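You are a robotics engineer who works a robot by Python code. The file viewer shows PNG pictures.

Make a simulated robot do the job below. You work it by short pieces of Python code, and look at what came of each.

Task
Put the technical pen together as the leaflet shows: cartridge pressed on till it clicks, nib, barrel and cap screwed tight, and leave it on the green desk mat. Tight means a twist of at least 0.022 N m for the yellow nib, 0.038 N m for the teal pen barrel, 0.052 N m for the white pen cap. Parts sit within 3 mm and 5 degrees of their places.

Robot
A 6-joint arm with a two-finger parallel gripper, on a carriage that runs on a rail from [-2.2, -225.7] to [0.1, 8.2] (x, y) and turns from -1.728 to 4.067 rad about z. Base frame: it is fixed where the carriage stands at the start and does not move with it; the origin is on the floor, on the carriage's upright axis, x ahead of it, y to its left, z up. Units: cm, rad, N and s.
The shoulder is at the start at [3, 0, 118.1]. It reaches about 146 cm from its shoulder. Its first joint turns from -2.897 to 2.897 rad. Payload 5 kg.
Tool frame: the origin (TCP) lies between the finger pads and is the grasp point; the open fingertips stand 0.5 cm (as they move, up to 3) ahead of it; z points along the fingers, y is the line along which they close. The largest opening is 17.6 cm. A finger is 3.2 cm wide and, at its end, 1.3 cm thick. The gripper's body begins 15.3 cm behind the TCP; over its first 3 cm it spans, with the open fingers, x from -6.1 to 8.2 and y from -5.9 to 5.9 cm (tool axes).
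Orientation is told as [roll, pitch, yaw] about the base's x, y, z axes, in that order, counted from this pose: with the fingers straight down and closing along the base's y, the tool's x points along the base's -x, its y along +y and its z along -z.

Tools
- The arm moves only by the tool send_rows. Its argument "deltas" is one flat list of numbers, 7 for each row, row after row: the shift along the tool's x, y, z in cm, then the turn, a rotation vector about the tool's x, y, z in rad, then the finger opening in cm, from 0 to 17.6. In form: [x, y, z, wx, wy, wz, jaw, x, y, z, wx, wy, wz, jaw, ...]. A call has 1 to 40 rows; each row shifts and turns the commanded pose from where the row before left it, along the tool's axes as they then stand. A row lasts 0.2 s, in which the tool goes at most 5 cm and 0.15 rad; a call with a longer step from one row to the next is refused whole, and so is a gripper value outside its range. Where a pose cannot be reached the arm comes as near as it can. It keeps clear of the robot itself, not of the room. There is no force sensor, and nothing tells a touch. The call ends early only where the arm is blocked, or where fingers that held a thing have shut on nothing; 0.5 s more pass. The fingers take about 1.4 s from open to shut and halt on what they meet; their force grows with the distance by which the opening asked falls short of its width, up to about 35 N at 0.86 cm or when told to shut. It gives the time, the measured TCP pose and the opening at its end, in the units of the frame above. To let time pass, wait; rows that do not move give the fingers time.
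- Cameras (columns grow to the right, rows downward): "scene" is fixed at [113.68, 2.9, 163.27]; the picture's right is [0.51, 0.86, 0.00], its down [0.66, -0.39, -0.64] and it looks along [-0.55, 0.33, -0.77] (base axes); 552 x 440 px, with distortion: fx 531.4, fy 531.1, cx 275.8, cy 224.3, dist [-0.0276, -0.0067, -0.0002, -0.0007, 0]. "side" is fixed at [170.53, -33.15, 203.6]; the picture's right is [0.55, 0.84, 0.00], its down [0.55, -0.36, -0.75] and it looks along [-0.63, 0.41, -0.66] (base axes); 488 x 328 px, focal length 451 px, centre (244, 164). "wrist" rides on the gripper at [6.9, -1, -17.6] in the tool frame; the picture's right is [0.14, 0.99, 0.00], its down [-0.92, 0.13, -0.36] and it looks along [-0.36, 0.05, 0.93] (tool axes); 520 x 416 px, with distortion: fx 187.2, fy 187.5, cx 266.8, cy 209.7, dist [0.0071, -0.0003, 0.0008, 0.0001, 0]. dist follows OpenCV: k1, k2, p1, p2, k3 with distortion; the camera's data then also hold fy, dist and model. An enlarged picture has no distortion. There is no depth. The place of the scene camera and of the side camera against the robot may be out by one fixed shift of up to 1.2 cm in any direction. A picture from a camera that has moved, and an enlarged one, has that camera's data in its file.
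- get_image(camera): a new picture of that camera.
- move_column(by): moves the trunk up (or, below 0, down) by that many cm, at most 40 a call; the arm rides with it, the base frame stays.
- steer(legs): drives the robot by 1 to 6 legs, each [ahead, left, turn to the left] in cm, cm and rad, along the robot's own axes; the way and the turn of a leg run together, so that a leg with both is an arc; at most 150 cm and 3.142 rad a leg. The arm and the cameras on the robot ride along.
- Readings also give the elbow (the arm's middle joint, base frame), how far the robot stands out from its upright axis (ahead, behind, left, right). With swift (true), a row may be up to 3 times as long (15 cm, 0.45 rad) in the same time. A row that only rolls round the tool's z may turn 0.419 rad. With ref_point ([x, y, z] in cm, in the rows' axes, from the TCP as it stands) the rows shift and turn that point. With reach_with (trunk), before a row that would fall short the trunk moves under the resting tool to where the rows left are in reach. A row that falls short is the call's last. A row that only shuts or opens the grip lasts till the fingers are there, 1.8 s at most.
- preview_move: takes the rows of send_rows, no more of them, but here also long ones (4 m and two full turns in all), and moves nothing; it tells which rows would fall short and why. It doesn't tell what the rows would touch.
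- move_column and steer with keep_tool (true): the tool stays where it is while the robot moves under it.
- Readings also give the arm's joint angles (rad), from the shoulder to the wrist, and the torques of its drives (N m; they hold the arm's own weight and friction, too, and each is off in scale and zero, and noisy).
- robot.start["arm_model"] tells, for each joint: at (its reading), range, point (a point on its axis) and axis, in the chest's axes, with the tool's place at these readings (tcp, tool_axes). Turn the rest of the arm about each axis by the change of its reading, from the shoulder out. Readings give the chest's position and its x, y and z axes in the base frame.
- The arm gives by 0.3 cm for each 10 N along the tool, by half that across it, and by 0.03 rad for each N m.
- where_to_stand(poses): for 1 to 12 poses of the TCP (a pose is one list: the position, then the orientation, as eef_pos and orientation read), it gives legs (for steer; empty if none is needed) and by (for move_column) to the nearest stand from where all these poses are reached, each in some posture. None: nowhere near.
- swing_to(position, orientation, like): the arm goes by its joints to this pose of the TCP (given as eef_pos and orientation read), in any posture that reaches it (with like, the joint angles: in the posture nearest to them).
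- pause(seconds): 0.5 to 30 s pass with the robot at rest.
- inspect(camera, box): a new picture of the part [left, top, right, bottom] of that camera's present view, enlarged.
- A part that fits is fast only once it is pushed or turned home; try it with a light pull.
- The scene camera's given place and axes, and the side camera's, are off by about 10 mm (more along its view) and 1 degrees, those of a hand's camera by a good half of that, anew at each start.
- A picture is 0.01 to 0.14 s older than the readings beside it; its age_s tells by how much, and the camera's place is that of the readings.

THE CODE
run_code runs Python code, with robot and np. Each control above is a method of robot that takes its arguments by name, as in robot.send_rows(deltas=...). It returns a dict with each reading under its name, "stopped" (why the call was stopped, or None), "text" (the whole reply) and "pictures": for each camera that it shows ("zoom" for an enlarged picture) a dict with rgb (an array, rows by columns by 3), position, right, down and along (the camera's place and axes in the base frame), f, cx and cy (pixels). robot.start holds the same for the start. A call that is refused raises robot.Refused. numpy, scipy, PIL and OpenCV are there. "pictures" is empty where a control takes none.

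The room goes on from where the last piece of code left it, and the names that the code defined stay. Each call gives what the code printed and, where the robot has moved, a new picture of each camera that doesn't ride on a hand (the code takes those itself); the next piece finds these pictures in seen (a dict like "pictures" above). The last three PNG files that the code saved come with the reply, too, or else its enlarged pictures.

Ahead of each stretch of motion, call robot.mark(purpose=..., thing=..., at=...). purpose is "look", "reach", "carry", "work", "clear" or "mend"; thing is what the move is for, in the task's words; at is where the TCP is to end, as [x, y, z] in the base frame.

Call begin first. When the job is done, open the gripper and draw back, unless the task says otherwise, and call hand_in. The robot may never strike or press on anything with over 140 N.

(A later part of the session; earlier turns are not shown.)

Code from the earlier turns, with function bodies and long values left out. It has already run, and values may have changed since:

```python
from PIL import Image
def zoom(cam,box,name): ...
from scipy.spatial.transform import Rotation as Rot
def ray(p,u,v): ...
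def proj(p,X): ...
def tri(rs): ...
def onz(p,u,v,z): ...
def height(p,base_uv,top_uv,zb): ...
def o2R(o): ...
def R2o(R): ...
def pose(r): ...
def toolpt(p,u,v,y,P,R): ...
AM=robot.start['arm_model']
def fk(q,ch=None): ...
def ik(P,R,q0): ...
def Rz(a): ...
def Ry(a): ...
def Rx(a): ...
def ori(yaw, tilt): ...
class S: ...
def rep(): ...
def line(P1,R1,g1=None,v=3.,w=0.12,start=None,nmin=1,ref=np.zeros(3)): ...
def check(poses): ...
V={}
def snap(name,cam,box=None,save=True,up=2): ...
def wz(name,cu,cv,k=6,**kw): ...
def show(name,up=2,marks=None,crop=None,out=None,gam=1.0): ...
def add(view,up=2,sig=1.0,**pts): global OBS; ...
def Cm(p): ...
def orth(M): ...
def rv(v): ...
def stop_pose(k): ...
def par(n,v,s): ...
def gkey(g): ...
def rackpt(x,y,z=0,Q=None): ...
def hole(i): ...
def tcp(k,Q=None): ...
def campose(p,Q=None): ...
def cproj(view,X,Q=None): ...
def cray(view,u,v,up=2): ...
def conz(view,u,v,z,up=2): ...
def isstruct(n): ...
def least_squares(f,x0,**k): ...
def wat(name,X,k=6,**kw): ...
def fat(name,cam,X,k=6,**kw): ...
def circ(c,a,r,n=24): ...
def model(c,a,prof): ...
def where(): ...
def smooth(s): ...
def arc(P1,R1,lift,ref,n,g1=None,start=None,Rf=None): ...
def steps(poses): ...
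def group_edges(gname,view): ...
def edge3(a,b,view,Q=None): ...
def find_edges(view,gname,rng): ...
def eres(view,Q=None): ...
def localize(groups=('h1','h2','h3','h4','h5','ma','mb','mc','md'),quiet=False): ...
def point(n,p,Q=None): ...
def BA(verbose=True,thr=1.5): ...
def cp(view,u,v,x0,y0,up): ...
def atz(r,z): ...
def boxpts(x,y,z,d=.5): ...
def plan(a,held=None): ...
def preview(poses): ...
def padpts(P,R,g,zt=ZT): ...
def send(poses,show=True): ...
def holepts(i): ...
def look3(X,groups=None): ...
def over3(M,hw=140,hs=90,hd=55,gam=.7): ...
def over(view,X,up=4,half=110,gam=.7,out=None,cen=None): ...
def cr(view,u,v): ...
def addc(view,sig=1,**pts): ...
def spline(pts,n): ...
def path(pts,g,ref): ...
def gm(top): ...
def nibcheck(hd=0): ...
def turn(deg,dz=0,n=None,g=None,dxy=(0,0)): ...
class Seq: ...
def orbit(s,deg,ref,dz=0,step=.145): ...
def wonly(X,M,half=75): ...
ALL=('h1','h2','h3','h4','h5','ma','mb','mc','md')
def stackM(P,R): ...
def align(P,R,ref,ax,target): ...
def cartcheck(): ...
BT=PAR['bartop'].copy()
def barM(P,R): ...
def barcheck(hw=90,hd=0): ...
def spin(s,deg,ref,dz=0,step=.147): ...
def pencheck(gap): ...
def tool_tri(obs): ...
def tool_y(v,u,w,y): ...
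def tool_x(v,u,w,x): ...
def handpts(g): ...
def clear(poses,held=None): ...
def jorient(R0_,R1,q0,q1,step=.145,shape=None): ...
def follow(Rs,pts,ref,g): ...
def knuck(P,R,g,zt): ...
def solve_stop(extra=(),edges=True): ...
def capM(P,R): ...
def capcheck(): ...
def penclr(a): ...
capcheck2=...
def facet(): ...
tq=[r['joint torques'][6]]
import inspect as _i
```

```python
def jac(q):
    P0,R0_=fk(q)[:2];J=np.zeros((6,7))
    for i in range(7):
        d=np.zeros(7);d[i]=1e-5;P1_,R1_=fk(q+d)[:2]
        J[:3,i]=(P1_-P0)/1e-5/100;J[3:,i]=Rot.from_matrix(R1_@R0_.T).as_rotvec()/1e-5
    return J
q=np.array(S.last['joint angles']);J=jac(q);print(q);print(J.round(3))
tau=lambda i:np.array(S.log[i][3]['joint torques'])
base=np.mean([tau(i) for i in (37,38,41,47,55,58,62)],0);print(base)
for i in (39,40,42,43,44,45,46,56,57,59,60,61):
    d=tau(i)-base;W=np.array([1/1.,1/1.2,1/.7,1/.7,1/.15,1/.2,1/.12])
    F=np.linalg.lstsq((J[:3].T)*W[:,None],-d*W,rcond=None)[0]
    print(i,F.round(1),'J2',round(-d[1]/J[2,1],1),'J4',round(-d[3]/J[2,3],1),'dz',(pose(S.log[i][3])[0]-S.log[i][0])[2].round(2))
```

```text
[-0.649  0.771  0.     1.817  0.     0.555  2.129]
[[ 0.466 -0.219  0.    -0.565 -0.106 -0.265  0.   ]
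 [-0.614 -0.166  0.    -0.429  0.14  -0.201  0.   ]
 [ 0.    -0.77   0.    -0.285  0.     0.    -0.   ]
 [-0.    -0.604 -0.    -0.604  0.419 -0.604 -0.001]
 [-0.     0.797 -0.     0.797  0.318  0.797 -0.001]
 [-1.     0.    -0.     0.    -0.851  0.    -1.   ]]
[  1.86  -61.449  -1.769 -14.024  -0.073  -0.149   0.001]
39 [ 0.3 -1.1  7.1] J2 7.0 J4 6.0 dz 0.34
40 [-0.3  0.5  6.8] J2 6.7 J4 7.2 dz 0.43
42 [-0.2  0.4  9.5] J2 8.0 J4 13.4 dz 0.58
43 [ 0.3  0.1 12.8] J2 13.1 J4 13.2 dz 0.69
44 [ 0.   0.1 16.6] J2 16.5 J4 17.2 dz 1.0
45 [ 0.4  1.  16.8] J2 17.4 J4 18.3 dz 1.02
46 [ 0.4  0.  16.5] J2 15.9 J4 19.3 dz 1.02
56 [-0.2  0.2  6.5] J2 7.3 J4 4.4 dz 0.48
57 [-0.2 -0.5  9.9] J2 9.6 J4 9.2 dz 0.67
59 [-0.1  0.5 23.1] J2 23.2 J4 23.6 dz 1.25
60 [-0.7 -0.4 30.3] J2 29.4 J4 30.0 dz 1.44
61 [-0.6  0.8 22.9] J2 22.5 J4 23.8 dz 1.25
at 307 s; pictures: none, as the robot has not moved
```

```python
print(AM['range'])
AX=np.array([64.47,46.63,0.])
for yaw in (-130,-115,-100,-85,-60,-30,0,20):
  for sg in (1,-1):
    Q=[];q=np.array(S.last['joint angles']);q[6]=2.129-np.radians(yaw+85)
    ps=[]
    for s_ in np.linspace(0,1,14):
        R_=ori(yaw,sg*65*s_);ref=np.array([sg*.8*s_,0,1.5+.8*s_]);ps.append((AX+[0,0,89.2-4*s_]-R_@ref,R_,2.6))
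    for s_ in np.linspace(0,1,20):
        R_=ori(yaw,sg*(65-90*s_));X=(AX+[0,0,85.2])*(1-s_)+np.array([84,46.4,79.0])*s_+[0,0,7*np.sin(np.pi*s_)];ps.append((X-R_@ref,R_,1.3))
    for P_,R_,g_ in ps: q=ik(P_,R_,q);Q.append(q)
    Q=np.array(Q);print(yaw,sg,'u',ori(yaw,sg*65)[:,2].round(2),'travel',np.abs(np.diff(Q,axis=0)).sum(0).round(2),'maxstep',np.abs(np.diff(Q,axis=0)).max().round(2),'J5',Q[:,4].min().round(2),Q[:,4].max().round(2),'J6',Q[:,5].min().round(2),Q[:,5].max().round(2),'J7',Q[:,6].min().round(2),Q[:,6].max().round(2));clear(ps)
```

```text
[[-2.86234, 2.86234], [-1.46608, 2.05949], [0.0, 0.0], [0.03491, 2.56563], [-2.86234, 2.86234], [-2.00713, 2.00713], [-3.00197, 3.00197]]
-130 1 u [ 0.58  0.69 -0.42] travel [0.23 1.32 0.   2.29 5.81 4.55 6.08] maxstep 1.32 J5 -0.13 2.83 J6 0.09 1.5 J7 -0.14 2.92
clear {'pen': 0.0, 'rack': 3.15, 'table': 0.26, 'leaf': 12.09}
-130 -1 u [-0.58 -0.69 -0.42] travel [0.32 1.4  0.   2.54 1.68 3.72 1.68] maxstep 0.68 J5 -0.18 1.32 J6 0.18 2.23 J7 1.45 3.01
clear {'pen': 0.0, 'rack': 3.15, 'table': 0.26, 'leaf': 0.0}
-115 1 u [ 0.38  0.82 -0.42] travel [0.56 1.19 0.   2.02 5.15 3.68 5.74] maxstep 0.7 J5 -0.22 2.46 J6 0.19 1.39 J7 -0.2 2.69
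clear {'pen': 0.0, 'rack': 3.15, 'table': 0.26, 'leaf': 9.17}
-115 -1 u [-0.38 -0.82 -0.42] travel [0.51 1.27 0.   2.13 1.82 3.3  1.71] maxstep 0.39 J5 -0.36 1.1 J6 0.32 2.08 J7 1.39 2.87
clear {'pen': 0.0, 'rack': 3.15, 'table': 0.26, 'leaf': 0.0}
-100 1 u [ 0.16  0.89 -0.42] travel [0.77 1.05 0.   1.63 4.43 2.78 5.14] maxstep 0.43 J5 -0.31 2.06 J6 0.3 1.27 J7 -0.11 2.52
clear {'pen': 0.0, 'rack': 3.15, 'table': 0.26, 'leaf': 7.89}
-100 -1 u [-0.16 -0.89 -0.42] travel [0.69 1.13 0.   1.63 1.94 2.79 1.8 ] maxstep 0.25 J5 -0.51 0.93 J6 0.46 1.9 J7 1.31 2.75
clear {'pen': 0.0, 'rack': 3.15, 'table': 0.26, 'leaf': 0.0}
-85 1 u [-0.08  0.9  -0.42] travel [0.87 0.92 0.   1.19 3.76 2.03 4.37] maxstep 0.29 J5 -0.41 1.68 J6 0.41 1.13 J7 0.06 2.36
clear {'pen': 0.0, 'rack': 3.15, 'table': 0.26, 'leaf': 7.72}
-85 -1 u [ 0.08 -0.9  -0.42] travel [0.84 1.01 0.   1.11 2.08 2.28 2.02] maxstep 0.17 J5 -0.65 0.77 J6 0.56 1.71 J7 1.21 2.68
clear {'pen': 0.0, 'rack': 3.15, 'table': 0.26, 'leaf': 0.0}
-60 1 u [-0.45  0.78 -0.42] travel [0.86 0.81 0.   0.54 2.88 1.41 3.16] maxstep 0.19 J5 -0.57 1.16 J6 0.54 1.25 J7 0.33 2.13
clear {'pen': 0.0, 'rack': 3.15, 'table': 0.26, 'leaf': 8.3}
-60 -1 u [ 0.45 -0.78 -0.42] travel [1.04 0.9  0.   0.66 2.44 1.69 2.72] maxstep 0.17 J5 -0.94 0.57 J6 0.56 1.4 J7 1.01 2.72
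clear {'pen': 0.0, 'rack': 3.15, 'table': 0.26, 'leaf': 0.0}
-30 1 u [-0.78  0.45 -0.42] travel [0.66 0.9  0.   0.85 2.32 2.07 2.14] maxstep 0.18 J5 -0.82 0.75 J6 0.56 1.59 J7 0.46 1.89
clear {'pen': 0.0, 'rack': 3.15, 'table': 0.26, 'leaf': 12.01}
-30 -1 u [ 0.78 -0.45 -0.42] travel [1.12 0.95 0.   1.05 3.29 1.96 4.03] maxstep 0.23 J5 -1.46 0.37 J6 0.47 1.18 J7 0.73 2.97
clear {'pen': 0.0, 'rack': 3.15, 'table': 0.26, 'leaf': 0.0}
0 1 u [-0.91  0.   -0.42] travel [0.34 1.16 0.   1.89 2.08 3.12 1.71] maxstep 0.46 J5 -1.17 0.45 J6 0.27 1.97 J7 0.35 1.73
clear {'pen': 0.0, 'rack': 3.15, 'table': 0.26, 'leaf': 10.9}
0 -1 u [ 0.91  0.   -0.42] travel [0.93 1.16 0.   1.89 4.66 3.34 5.56] maxstep 0.51 J5 -2.21 0.19 J6 0.26 1.42 J7 0.39 3.3
clear {'pen': 0.0, 'rack': 3.15, 'table': 0.26, 'leaf': 8.43}
20 1 u [-0.85 -0.31 -0.42] travel [0.1  1.37 0.   2.47 1.98 3.74 1.77] maxstep 1.06 J5 -1.5 0.24 J6 0.09 2.19 J7 0.16 1.69
clear {'pen': 0.0, 'rack': 3.15, 'table': 0.26, 'leaf': 8.55}
20 -1 u [ 0.85  0.31 -0.42] travel [0.57 1.32 0.   2.28 5.63 4.49 6.2 ] maxstep 1.08 J5 -2.74 0.06 J6 0.12 1.5 J7 0.13 3.31
clear {'pen': 0.0, 'rack': 3.15, 'table': 0.26, 'leaf': 10.86}
at 307 s; pictures: none, as the robot has not moved
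```

```python
def force():
    q=np.array(S.last['joint angles']);J=jac(q);d=np.array(S.last['joint torques'])-base
    W=np.array([1/1.,1/1.2,1/.7,1/.7,1/.15,1/.2,1/.12])
    return np.linalg.lstsq((J[:3].T)*W[:,None],-d*W,rcond=None)[0].round(1)
def lean(s,deg,n=1,ref=np.array([0,0,11.7])):
    C=s.P+s.R@ref
    for i in range(n):
        s.R=Ry(-deg/n)@s.R;s.P=C-s.R@ref;s._p()
    return s
Seq.lean=lean
s1=Seq().turn(-115,.4)
print('yaw check',np.degrees(Rot.from_matrix(s1.R@ori(30,0).T).as_rotvec()))
n1=len(s1.a)
s1.grip(0).move([0,0,-.7],1).lean(3,3)
print(s1.P,s1.R[:,2]);steps(s1.a);check(s1.a)
assert np.linalg.norm(Rot.from_matrix(s1.a[n1-1][1]@ori(30,0).T).as_rotvec())<.02 and s1.P[0]<S.P[0]
robot.mark(purpose='work',thing='white pen cap',at=[float(x) for x in s1.P])
send(s1.a);print(force())
P,R=look3(BT+[0,0,-1],ALL);print('true',P,P-S.P,np.degrees(R[:,2]))
fat('now_s','scene',BT+[0,0,-2],k=6)
```

```text
yaw check [ 0.  0. -0.]
[64.016 46.545 89.784] [ 0.052  0.    -0.999]
max step 0.7 0.335
n 11 qmin [-0.667  0.767 -0.     1.813 -0.071  0.474  0.124] qmax [-0.648  0.783  0.     1.861  0.     0.554  1.797] end [-0.667  0.767  0.     1.861 -0.071  0.474  0.206]
t 310.8 pos [63.89 46.65 90.53] err [-0.126  0.105  0.746] roterr [0.002 0.001 0.001] grip 1.38 
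 q [-0.668, 0.757, 0.0, 1.861, -0.068, 0.485, 0.199] tau [1.6, -50.74, -1.51, -8.93, -0.04, -0.29, 0.02] chest [-0.11, -0.04, 118.17]
[-0.4 -0.3 15.5]
loc {'h1': (36, 0.0), 'h2': (36, 0.51), 'h3': (36, 0.13), 'h4': (36, 0.02), 'h5': (12, 0.13), 'ma': (20, 0.13), 'mb': (19, 0.12), 'mc': (7, 0.24), 'md': (20, 0.02)} corr [0.0881, 0.2269, -0.0068, 0.0001, 0.0013, 0.0009] sd [0.008 0.019 0.009]
tcp [63.892 46.7   90.632] vs cmd [-0.125  0.155  0.848] [-0.     0.001  0.004]
true [63.892 46.7   90.632] [-0.125  0.155  0.848] [  2.92   -0.014 -57.221]
at 311 s; pictures: scene, side, now_s.png
```

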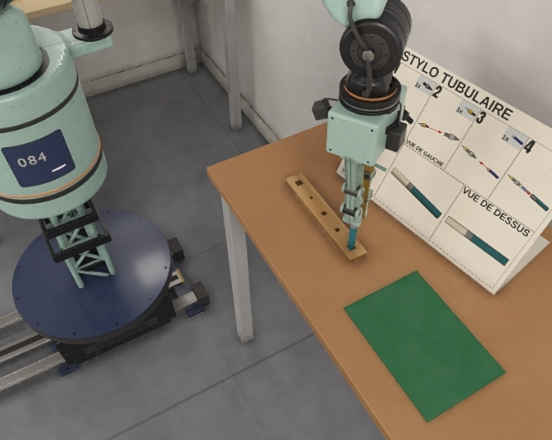

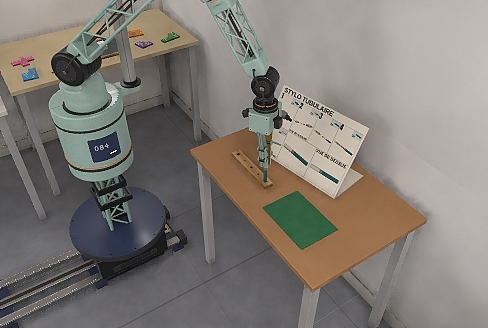

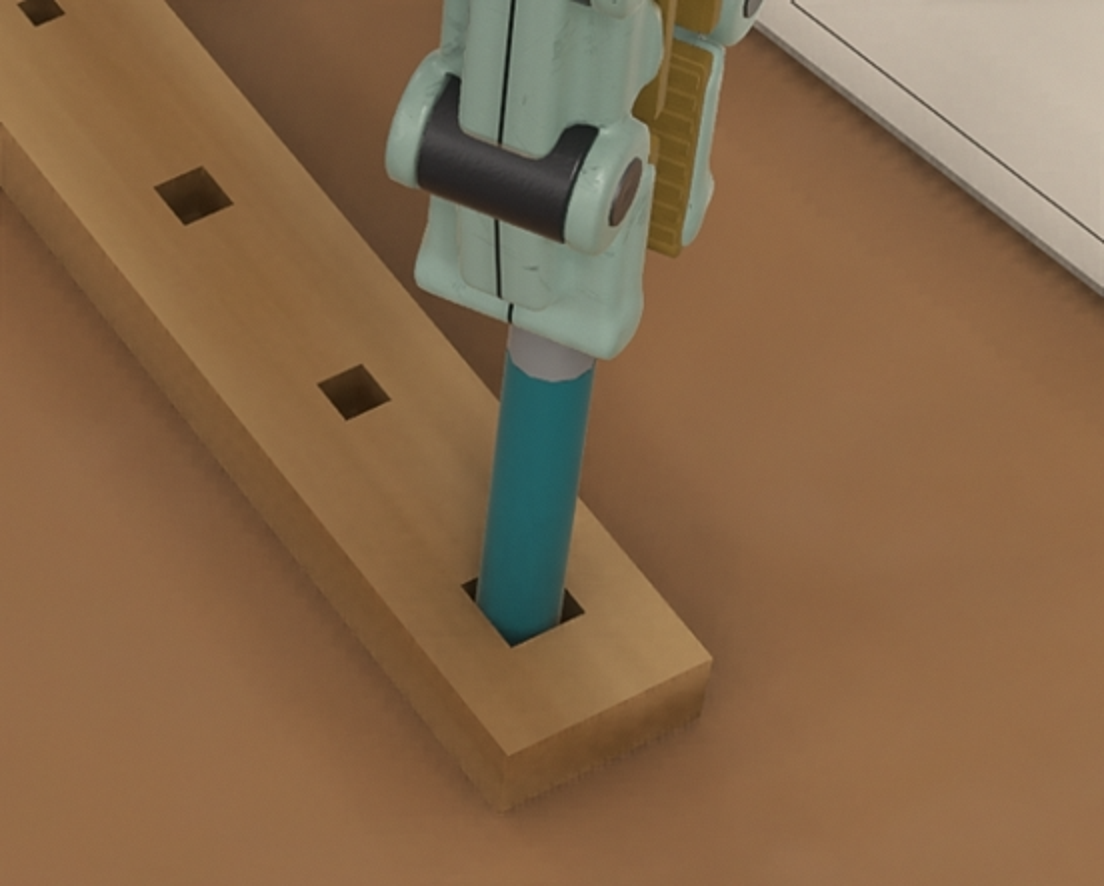

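```python
s1=Seq().lean(1.4,2)
robot.mark(purpose='work',thing='white pen cap',at=[float(x) for x in s1.P])
send(s1.a);print(force())
P,R=look3(BT+[0,0,-1],ALL);print('true',P,P-S.P,np.degrees(R[:,2]))
fat('now_s','scene',BT+[0,0,-2],k=6)
```

```text
t 311.6 pos [63.5  46.73 90.55] err [-0.231  0.185  0.784] roterr [ 0.001 -0.001  0.   ] grip 1.38 
 q [-0.677, 0.749, 0.0, 1.885, -0.112, 0.447, 0.251] tau [1.78, -49.87, -0.83, -7.89, 0.56, -0.2, -0.46] chest [-0.12, -0.03, 118.17]
[ 1.3 -1.9 17.1]
loc {'h1': (36, 0.23), 'h2': (36, 0.73), 'h3': (36, 0.24), 'h4': (36, 0.01), 'h5': (15, 0.01), 'ma': (20, 0.06), 'mb': (19, 0.0), 'mc': (5, 0.13), 'md': (20, 0.01)} corr [-0.1711, -0.071, 0.1016, -0.0005, -0.0004, 0.0004] sd [0.008 0.02  0.009]
tcp [63.562 46.714 90.63 ] vs cmd [-0.169  0.169  0.865] [ 0.002 -0.002  0.003]
true [63.562 46.714 90.63 ] [-0.169  0.169  0.865] [  4.528   0.141 -57.116]
at 312 s; pictures: scene, side, now_s.png
```

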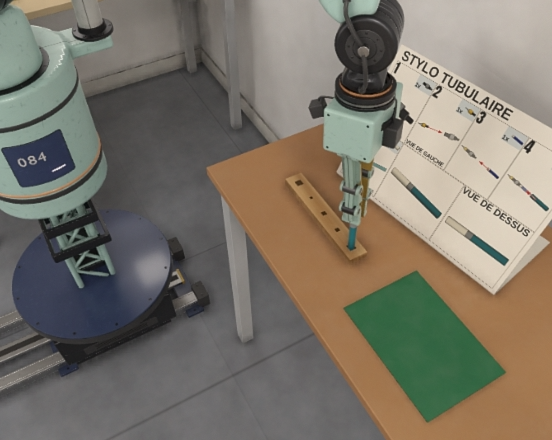

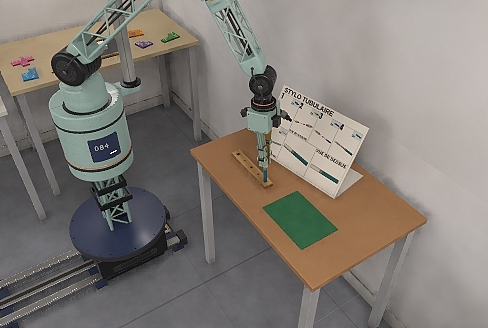

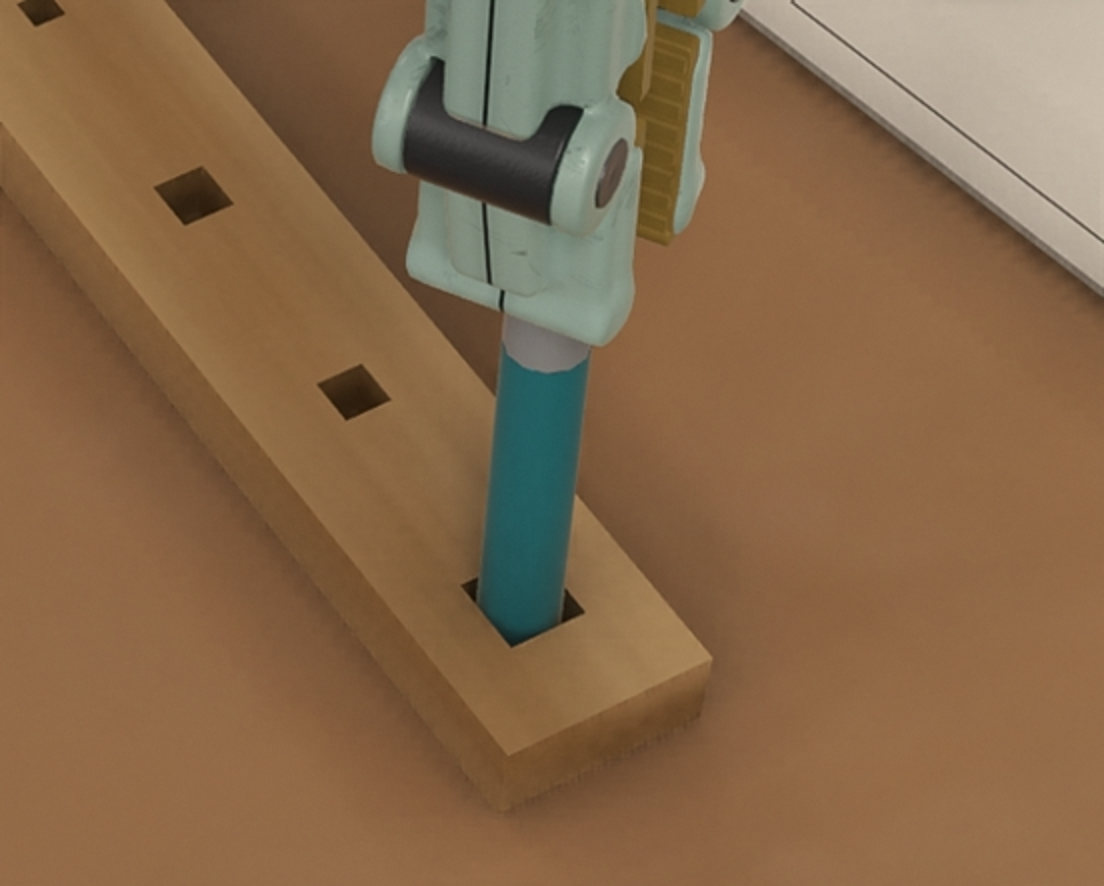

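```python
r_=robot.get_image(camera='wrist');print([k for k in r_.keys()]);print(r_['text'][:600])
try:
    r_=robot.preview_move(deltas=[0,0,0,0,0,0.1,0]);print(r_.keys(),r_['text'][:400])
except Exception as e: print(e)
```

```text
['stopped', 'text', 'taken', 'pictures']
taken
dict_keys(['stopped', 'text', 'every row is in reach', 'pictures']) every row is in reach
at 312 s; pictures: scene, side
```

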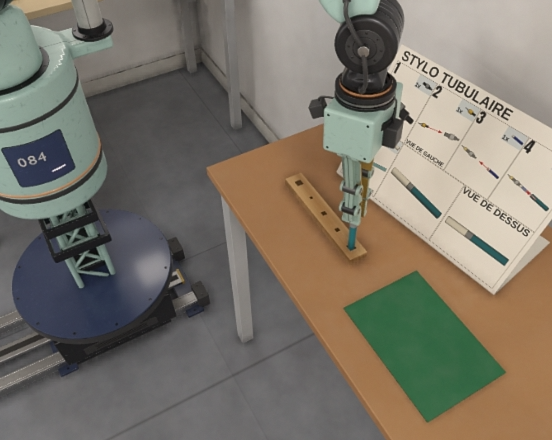

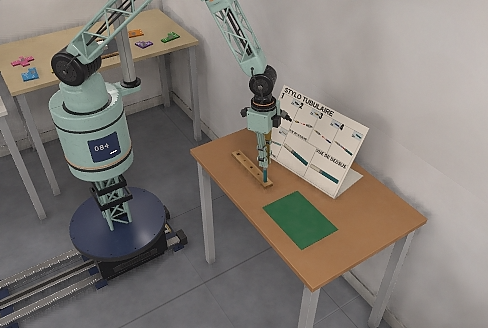

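```python
def avgtau(n=6):
    t_=np.array([robot.pause(seconds=.5)['joint torques'] for i in range(n)]);m=t_.mean(0)
    J=jac(np.array(S.last['joint angles']));W=np.array([1/1.,1/1.2,1/.7,1/.7,1/.15,1/.2,1/.12])
    print('mean',m.round(2),'sd',t_.std(0).round(2),'F',np.linalg.lstsq((J[:3].T)*W[:,None],-(m-base)*W,rcond=None)[0].round(1));return t_
t_=avgtau(6)
```

```text
mean [  1.51 -48.68  -2.1   -8.45   0.02  -0.02   0.16] sd [0.83 0.67 0.74 0.3  0.18 0.13 0.04] F [-0.2 -0.3 17.7]
at 315 s; pictures: scene, side
```

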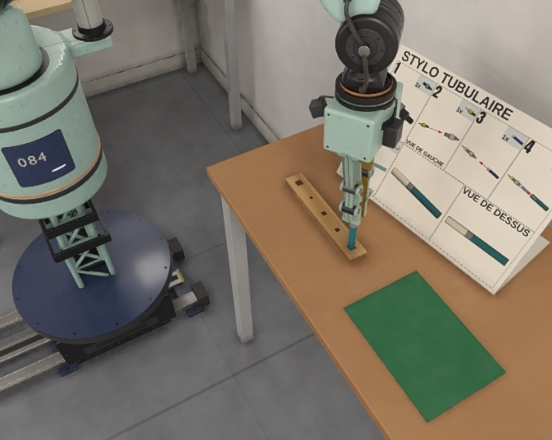

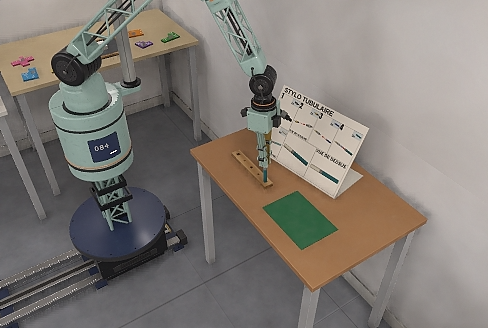

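```python
s1=Seq().lean(1.2,2)
robot.mark(purpose='work',thing='white pen cap',at=[float(x) for x in s1.P])
send(s1.a);print(force());t_=avgtau(4)
P,R=look3(BT+[-.6,0,-1],ALL);print('true',P,P-S.P,np.degrees(R[:,2]))
fat('wedge_s','scene',BT+[0,0,-2],k=6);wat('wedge_w',BT+[-.6,0,-1]);
```

```text
t 315.3 pos [63.46 46.56 90.51] err [-0.027  0.015  0.766] roterr [ 0.006 -0.    -0.001] grip 1.38 
 q [-0.682, 0.744, 0.0, 1.902, -0.14, 0.419, 0.284] tau [0.8, -47.71, -2.48, -9.77, 0.22, -0.21, -0.09] chest [-0.12, -0.06, 118.17]
[-0.3 -1.8 18.4]
mean [  1.   -46.98  -1.73  -7.6    0.07  -0.28   0.07] sd [0.45 0.55 0.36 0.42 0.11 0.07 0.06] F [-0.7 -1.2 20.9]
loc {'h1': (36, 0.03), 'h2': (36, 0.74), 'h3': (36, 0.0), 'h4': (36, 0.0), 'h5': (15, 0.25), 'ma': (20, 0.0), 'mb': (19, 0.11), 'mc': (5, 0.01), 'md': (20, 0.01)} corr [-0.033, 0.073, 0.069, -0.0002, -0.0013, 0.0016] sd [0.008 0.019 0.009]
tcp [63.384 46.692 90.607] vs cmd [-0.103  0.147  0.863] [ 0.007  0.001 -0.   ]
true [63.384 46.692 90.607] [-0.103  0.147  0.863] [  5.547   0.418 -57.025]
at 317 s; pictures: scene, side, wedge_s.png, wedge_w.png
```

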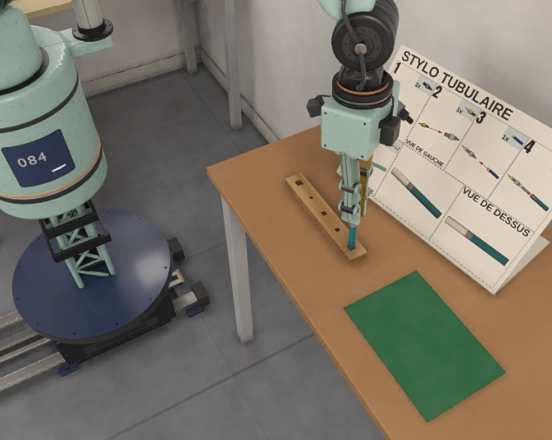

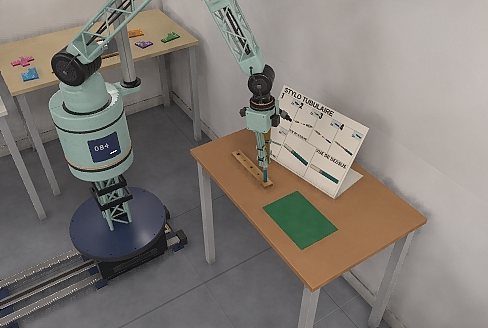

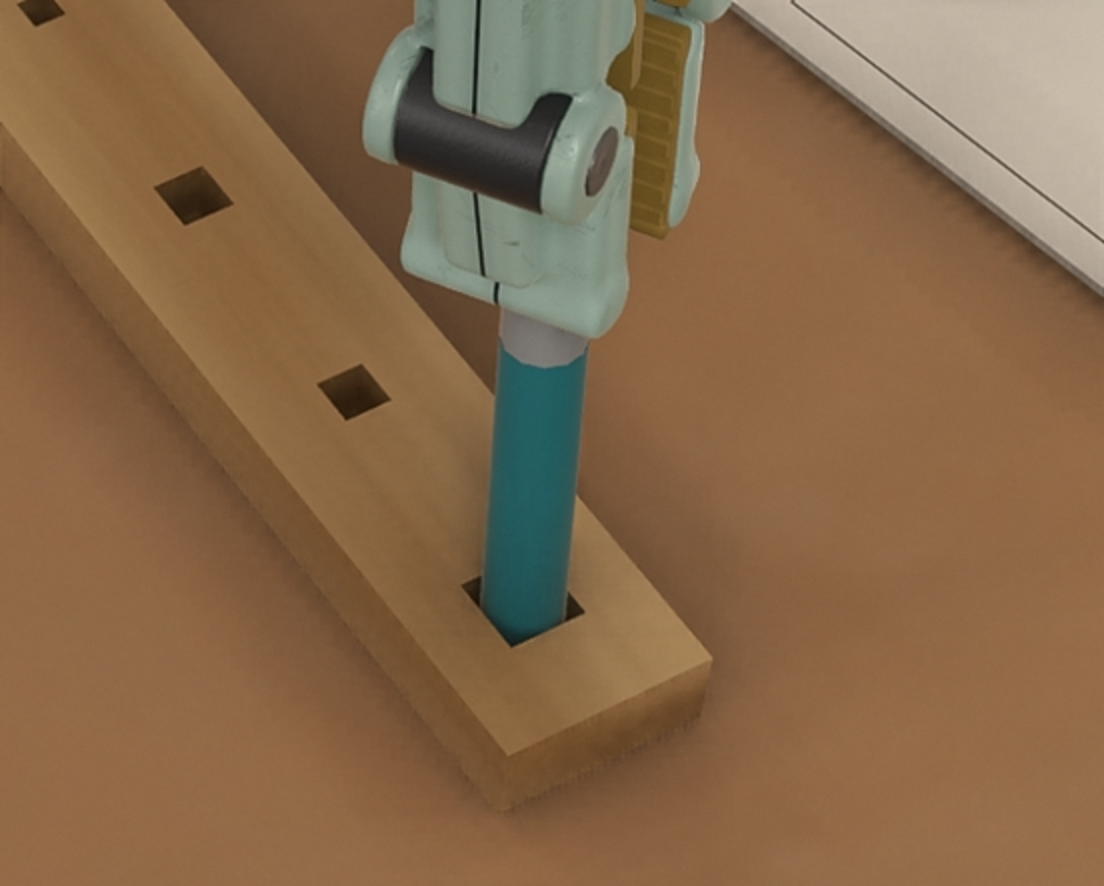

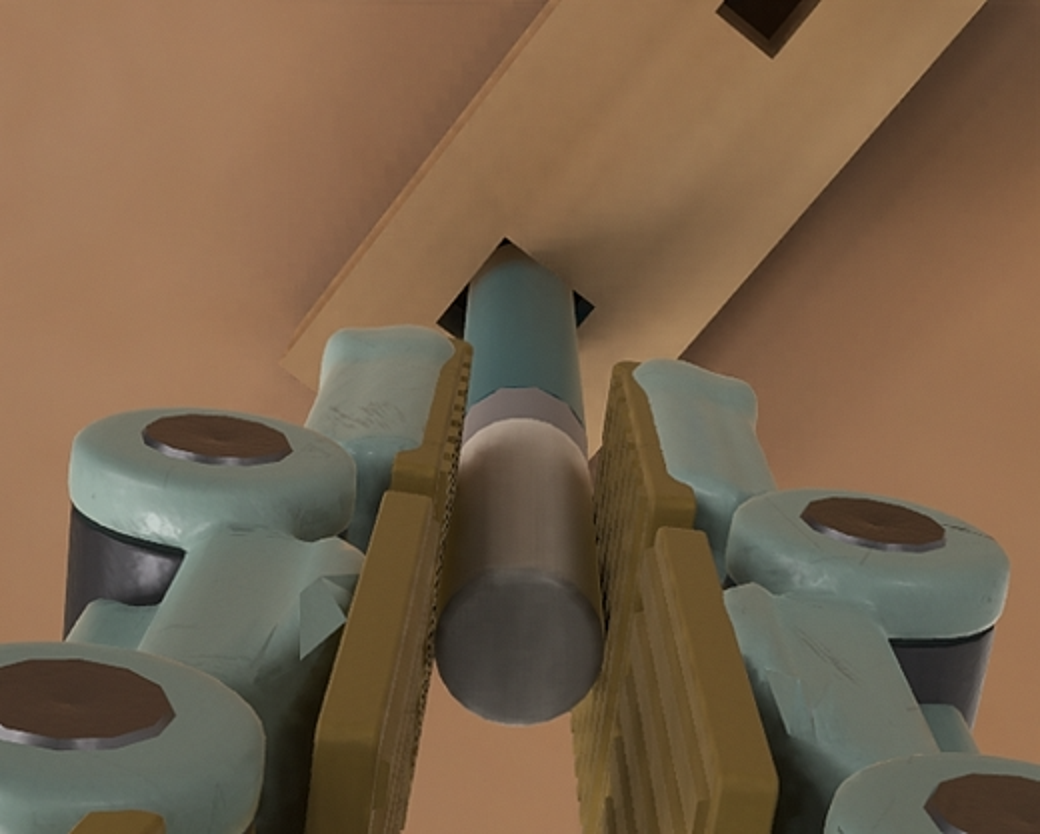

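```python
s1=Seq().lean(.9,1).turn(80,.2)
steps(s1.a);check(s1.a)
robot.mark(purpose='work',thing='white pen cap',at=[float(x) for x in s1.P])
send(s1.a);print(force());t_=avgtau(4)
P,R=look3(BT+[-.6,0,-1],ALL);print('true',P,P-S.P,np.degrees(R[:,2]))
fat('wedge2_s','scene',BT+[0,0,-2],k=6);wat('wedge2_w',BT+[-.7,0,-1]);
```

```text
max step 0.18 0.199
n 8 qmin [-0.69   0.752 -0.     1.913 -0.188  0.395  0.337] qmax [-0.69   0.752  0.     1.913 -0.188  0.395  1.733] end [-0.69   0.752 -0.     1.913 -0.188  0.395  1.733]
t 319.3 pos [63.08 46.51 90.37] err [-0.224 -0.035  0.645] roterr [ 0.003 -0.002  0.003] grip 1.29 
 q [-0.689, 0.742, 0.0, 1.918, -0.182, 0.396, 1.723] tau [2.62, -50.94, -1.58, -8.22, 0.09, 0.04, -0.18] chest [-0.1, -0.03, 118.17]
[-0.2  0.2 15.5]
mean [  2.19 -50.18  -1.53  -9.14  -0.12  -0.     0.08] sd [0.16 0.37 1.03 0.58 0.06 0.09 0.1 ] F [-1.1  0.3 15.9]
loc {'h1': (36, 0.24), 'h2': (36, 0.5), 'h3': (36, 0.25), 'h4': (36, 0.01), 'h5': (17, 0.24), 'ma': (7, 0.0), 'mb': (20, 0.19), 'mc': (20, 0.01)} corr [-0.0411, 0.0197, 0.0319, -0.0003, 0.0004, 0.0008] sd [0.008 0.02  0.009]
tcp [63.184 46.594 90.446] vs cmd [-0.12   0.049  0.721] [ 0.006 -0.002  0.003]
true [63.184 46.594 90.446] [-0.12   0.049  0.721] [  6.571   0.353 -56.917]
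at 321 s; pictures: scene, side, wedge2_s.png, wedge2_w.png
```

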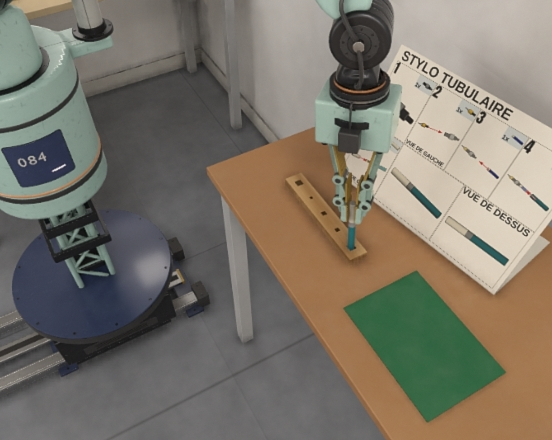

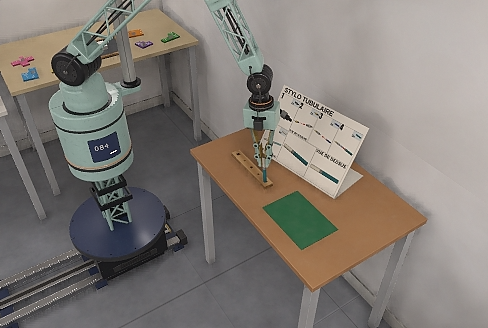

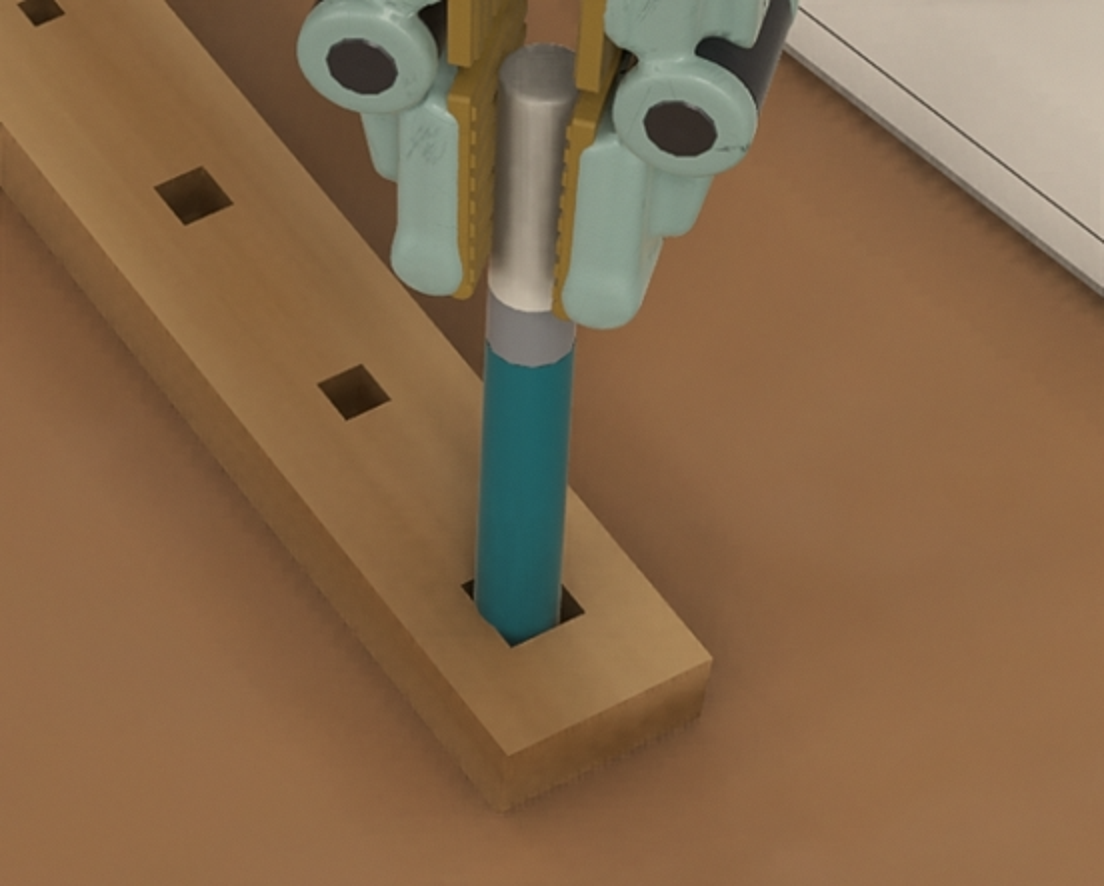

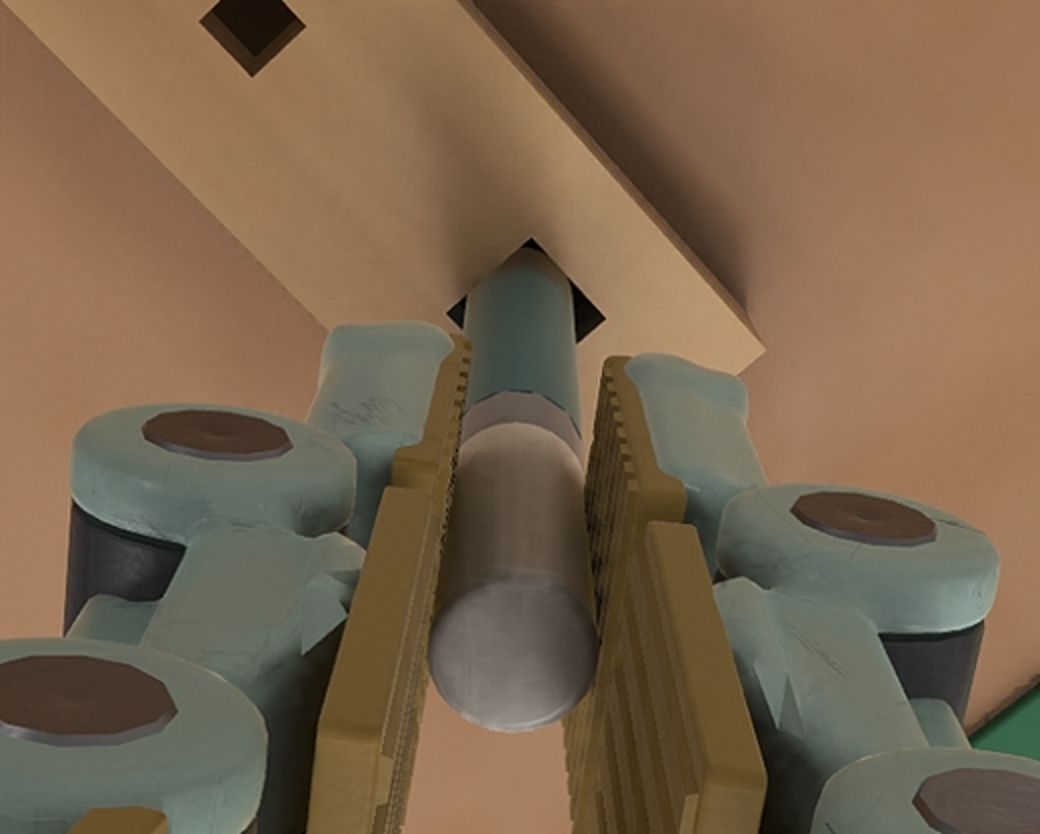

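```python
def crop(name,u,v,h,up):
    im=Image.fromarray(V[name]['rgb']);a=np.array(im.crop((u-h,v-h,u+h,v+h)).resize((2*h*up,2*h*up),Image.BICUBIC)).astype(float)
    lo,hi=np.percentile(a,[1,99]);return np.clip((a-lo)/(hi-lo)*255,0,255).astype('uint8')
im=np.vstack([np.hstack([crop('wedge_w',262,210,40,7),crop('wedge2_w',260,212,40,7)]),np.hstack([crop('wedge_s',272,170,40,7),crop('wedge2_s',265,170,40,7)])])
Image.fromarray(im).save('cmp.png')
```

```text
at 321 s; pictures: cmp.png
```

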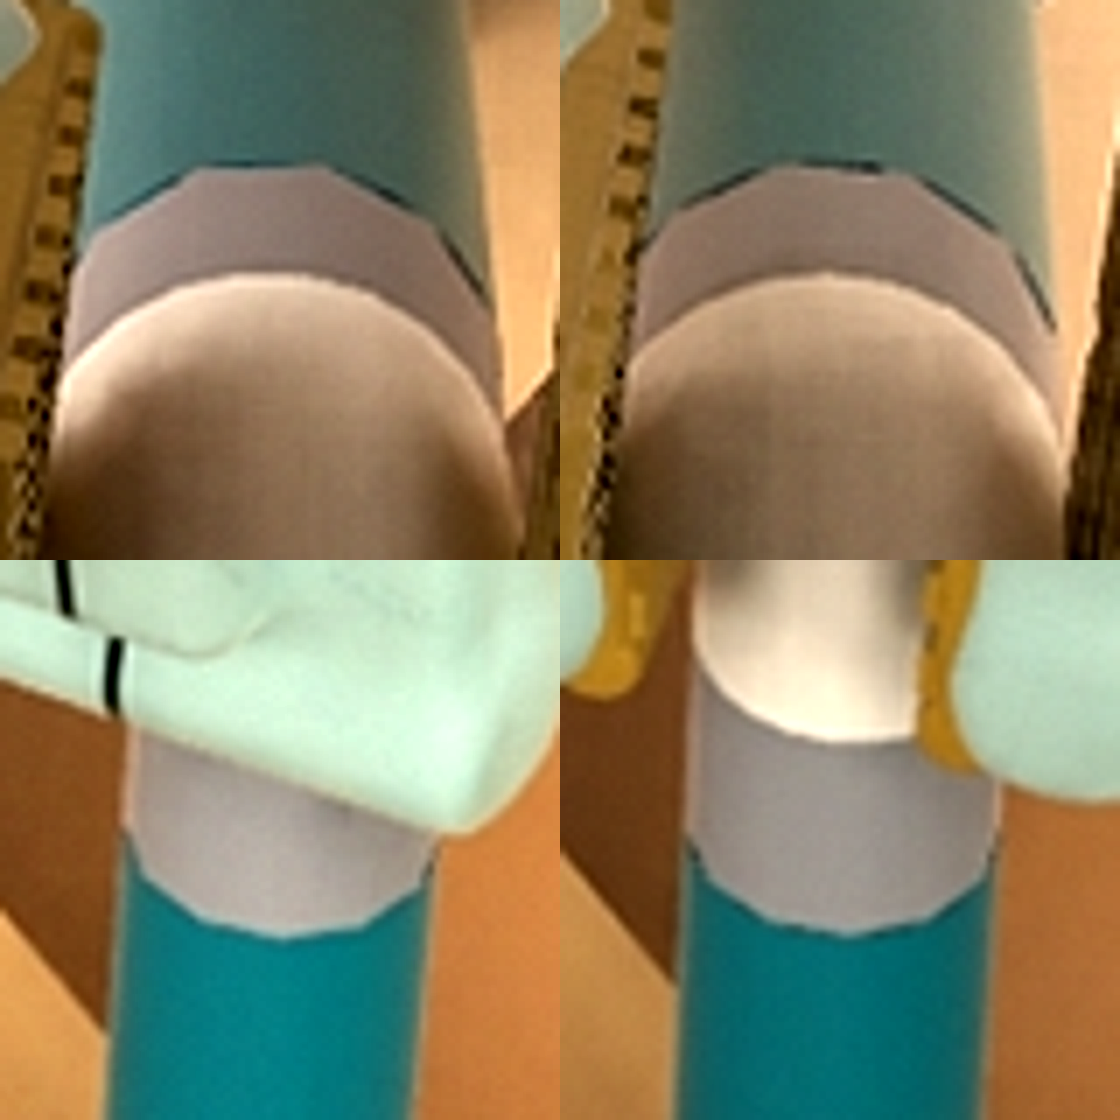

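```python
s1=Seq().turn(15,.2)
robot.mark(purpose='work',thing='white pen cap',at=[float(x) for x in s1.P])
send(s1.a);print(force())
P,R=look3(BT+[-.6,0,-1],ALL);print('true',P,P-S.P,np.degrees(R[:,2]))
fat('wedge3_s','scene',BT+[0,0,-2],k=6,save=False);wat('wedge3_w',BT+[-.7,0,-1],save=False)
im=np.vstack([np.hstack([crop('wedge2_w',260,212,40,7),crop('wedge3_w',260,212,40,7)]),np.hstack([crop('wedge2_s',265,170,40,7),crop('wedge3_s',265,170,40,7)])])
Image.fromarray(im).save('cmp.png')
```

```text
t 322.1 pos [63.03 46.56 90.37] err [-0.274  0.015  0.645] roterr [ 0.007 -0.005  0.008] grip 1.29 
 q [-0.689, 0.74, 0.0, 1.92, -0.183, 0.391, 1.984] tau [3.62, -52.05, -1.0, -8.77, -0.14, -0.25, 0.26] chest [-0.11, -0.04, 118.17]
[-1.8  0.6 14.8]
loc {'h1': (36, 0.02), 'h2': (36, 0.52), 'h3': (36, 0.01), 'h4': (36, 0.25), 'h5': (18, 0.24), 'mb': (20, 0.25), 'mc': (20, 0.13), 'md': (20, 0.01)} corr [-0.0454, 0.0198, 0.0717, -0.001, 0.0002, 0.0012] sd [0.007 0.019 0.008]
tcp [63.132 46.67  90.445] vs cmd [-0.172  0.125  0.72 ] [ 0.005 -0.005  0.008]
true [63.132 46.67  90.445] [-0.172  0.125  0.72 ] [  6.753   0.358 -56.895]
at 322 s; pictures: scene, side, cmp.png
```

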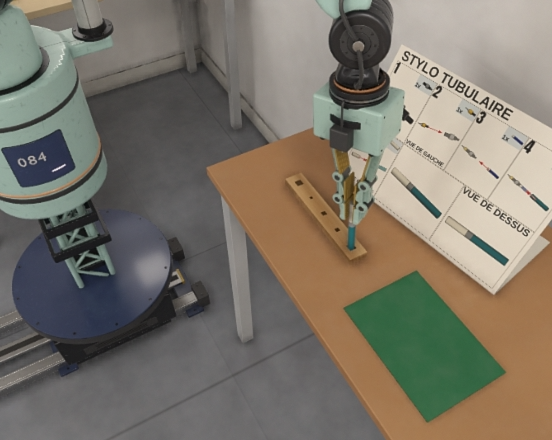

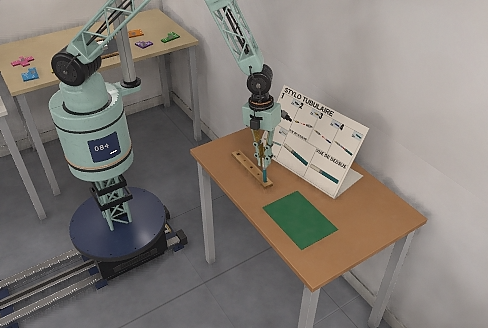

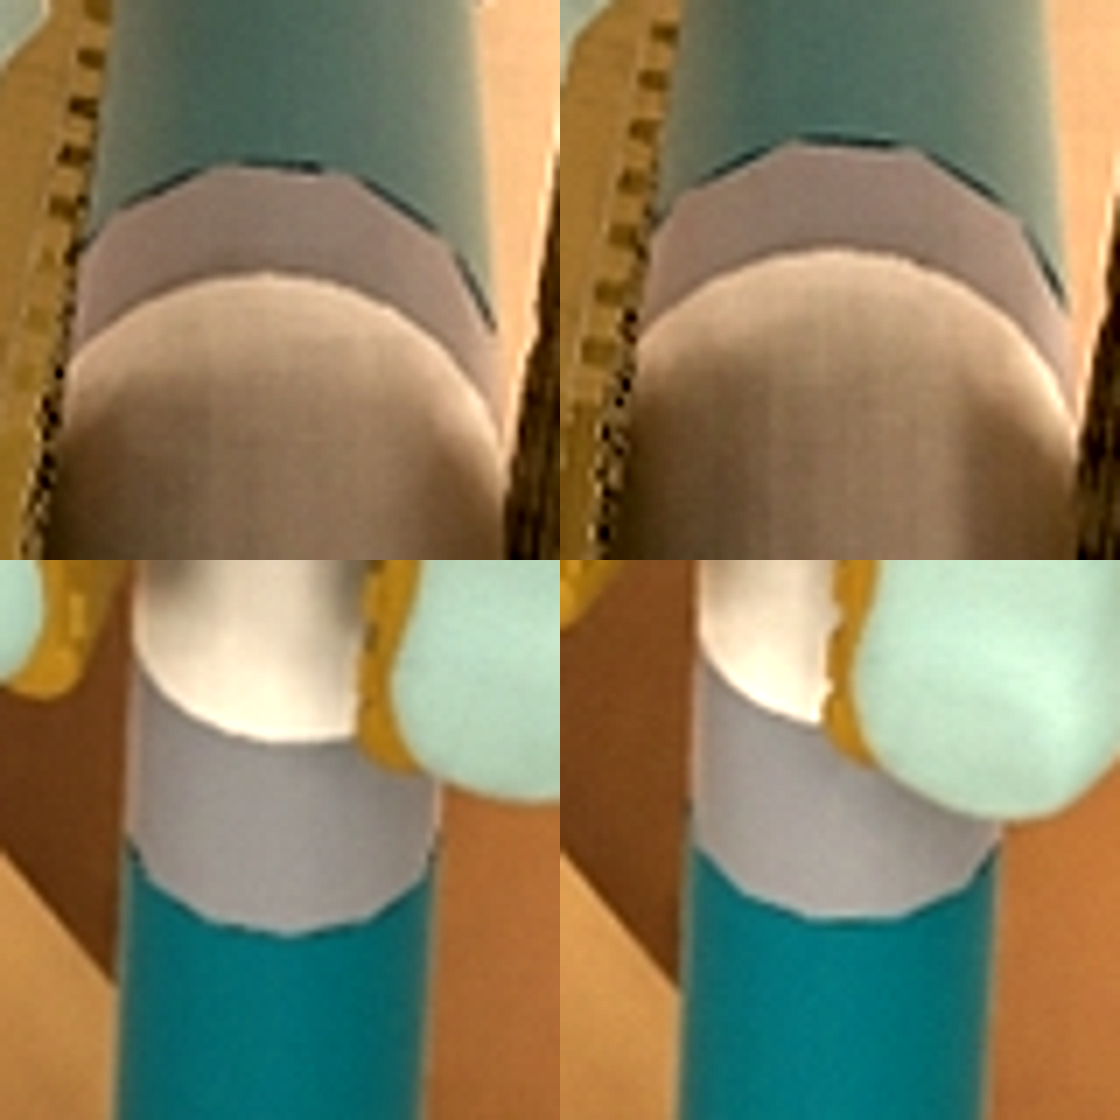

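```python
s1=Seq().lean(2.0,3)
robot.mark(purpose='work',thing='white pen cap',at=[float(x) for x in s1.P])
send(s1.a);print(force());t_=avgtau(4)
P,R=look3(BT+[-.6,0,-1],ALL);print('true',P,P-S.P,np.degrees(R[:,2]))
fat('wedge4_s','scene',BT+[0,0,-2],k=6);wat('wedge4_w',BT+[-.9,0,-1]);
```

```text
t 323.0 pos [62.65 46.71 90.46] err [-0.249  0.165  0.788] roterr [ 0.008 -0.007  0.002] grip 1.29 
 q [-0.703, 0.733, 0.0, 1.951, -0.272, 0.347, 2.087] tau [2.38, -50.05, -1.3, -8.89, 0.1, -0.07, 0.24] chest [-0.12, -0.05, 118.17]
[-0.8 -0.5 16.6]
mean [  1.84 -49.82  -1.92  -9.1    0.02  -0.17   0.1 ] sd [0.4  0.74 0.28 0.36 0.08 0.05 0.05] F [-1.1 -0.7 16.9]
loc {'h1': (36, 0.13), 'h2': (36, 0.51), 'h3': (36, 0.02), 'h4': (36, 0.25), 'h5': (16, 0.23), 'mb': (20, 0.18), 'mc': (20, 0.24), 'md': (20, 0.12)} corr [0.0475, -0.0717, 0.1114, -0.0009, -0.0008, 0.0001] sd [0.007 0.019 0.008]
tcp [62.718 46.679 90.407] vs cmd [-0.181  0.134  0.735] [ 0.008 -0.003  0.001]
true [62.718 46.679 90.407] [-0.181  0.134  0.735] [  8.638   0.464 -56.639]
at 325 s; pictures: scene, side, wedge4_s.png, wedge4_w.png
```

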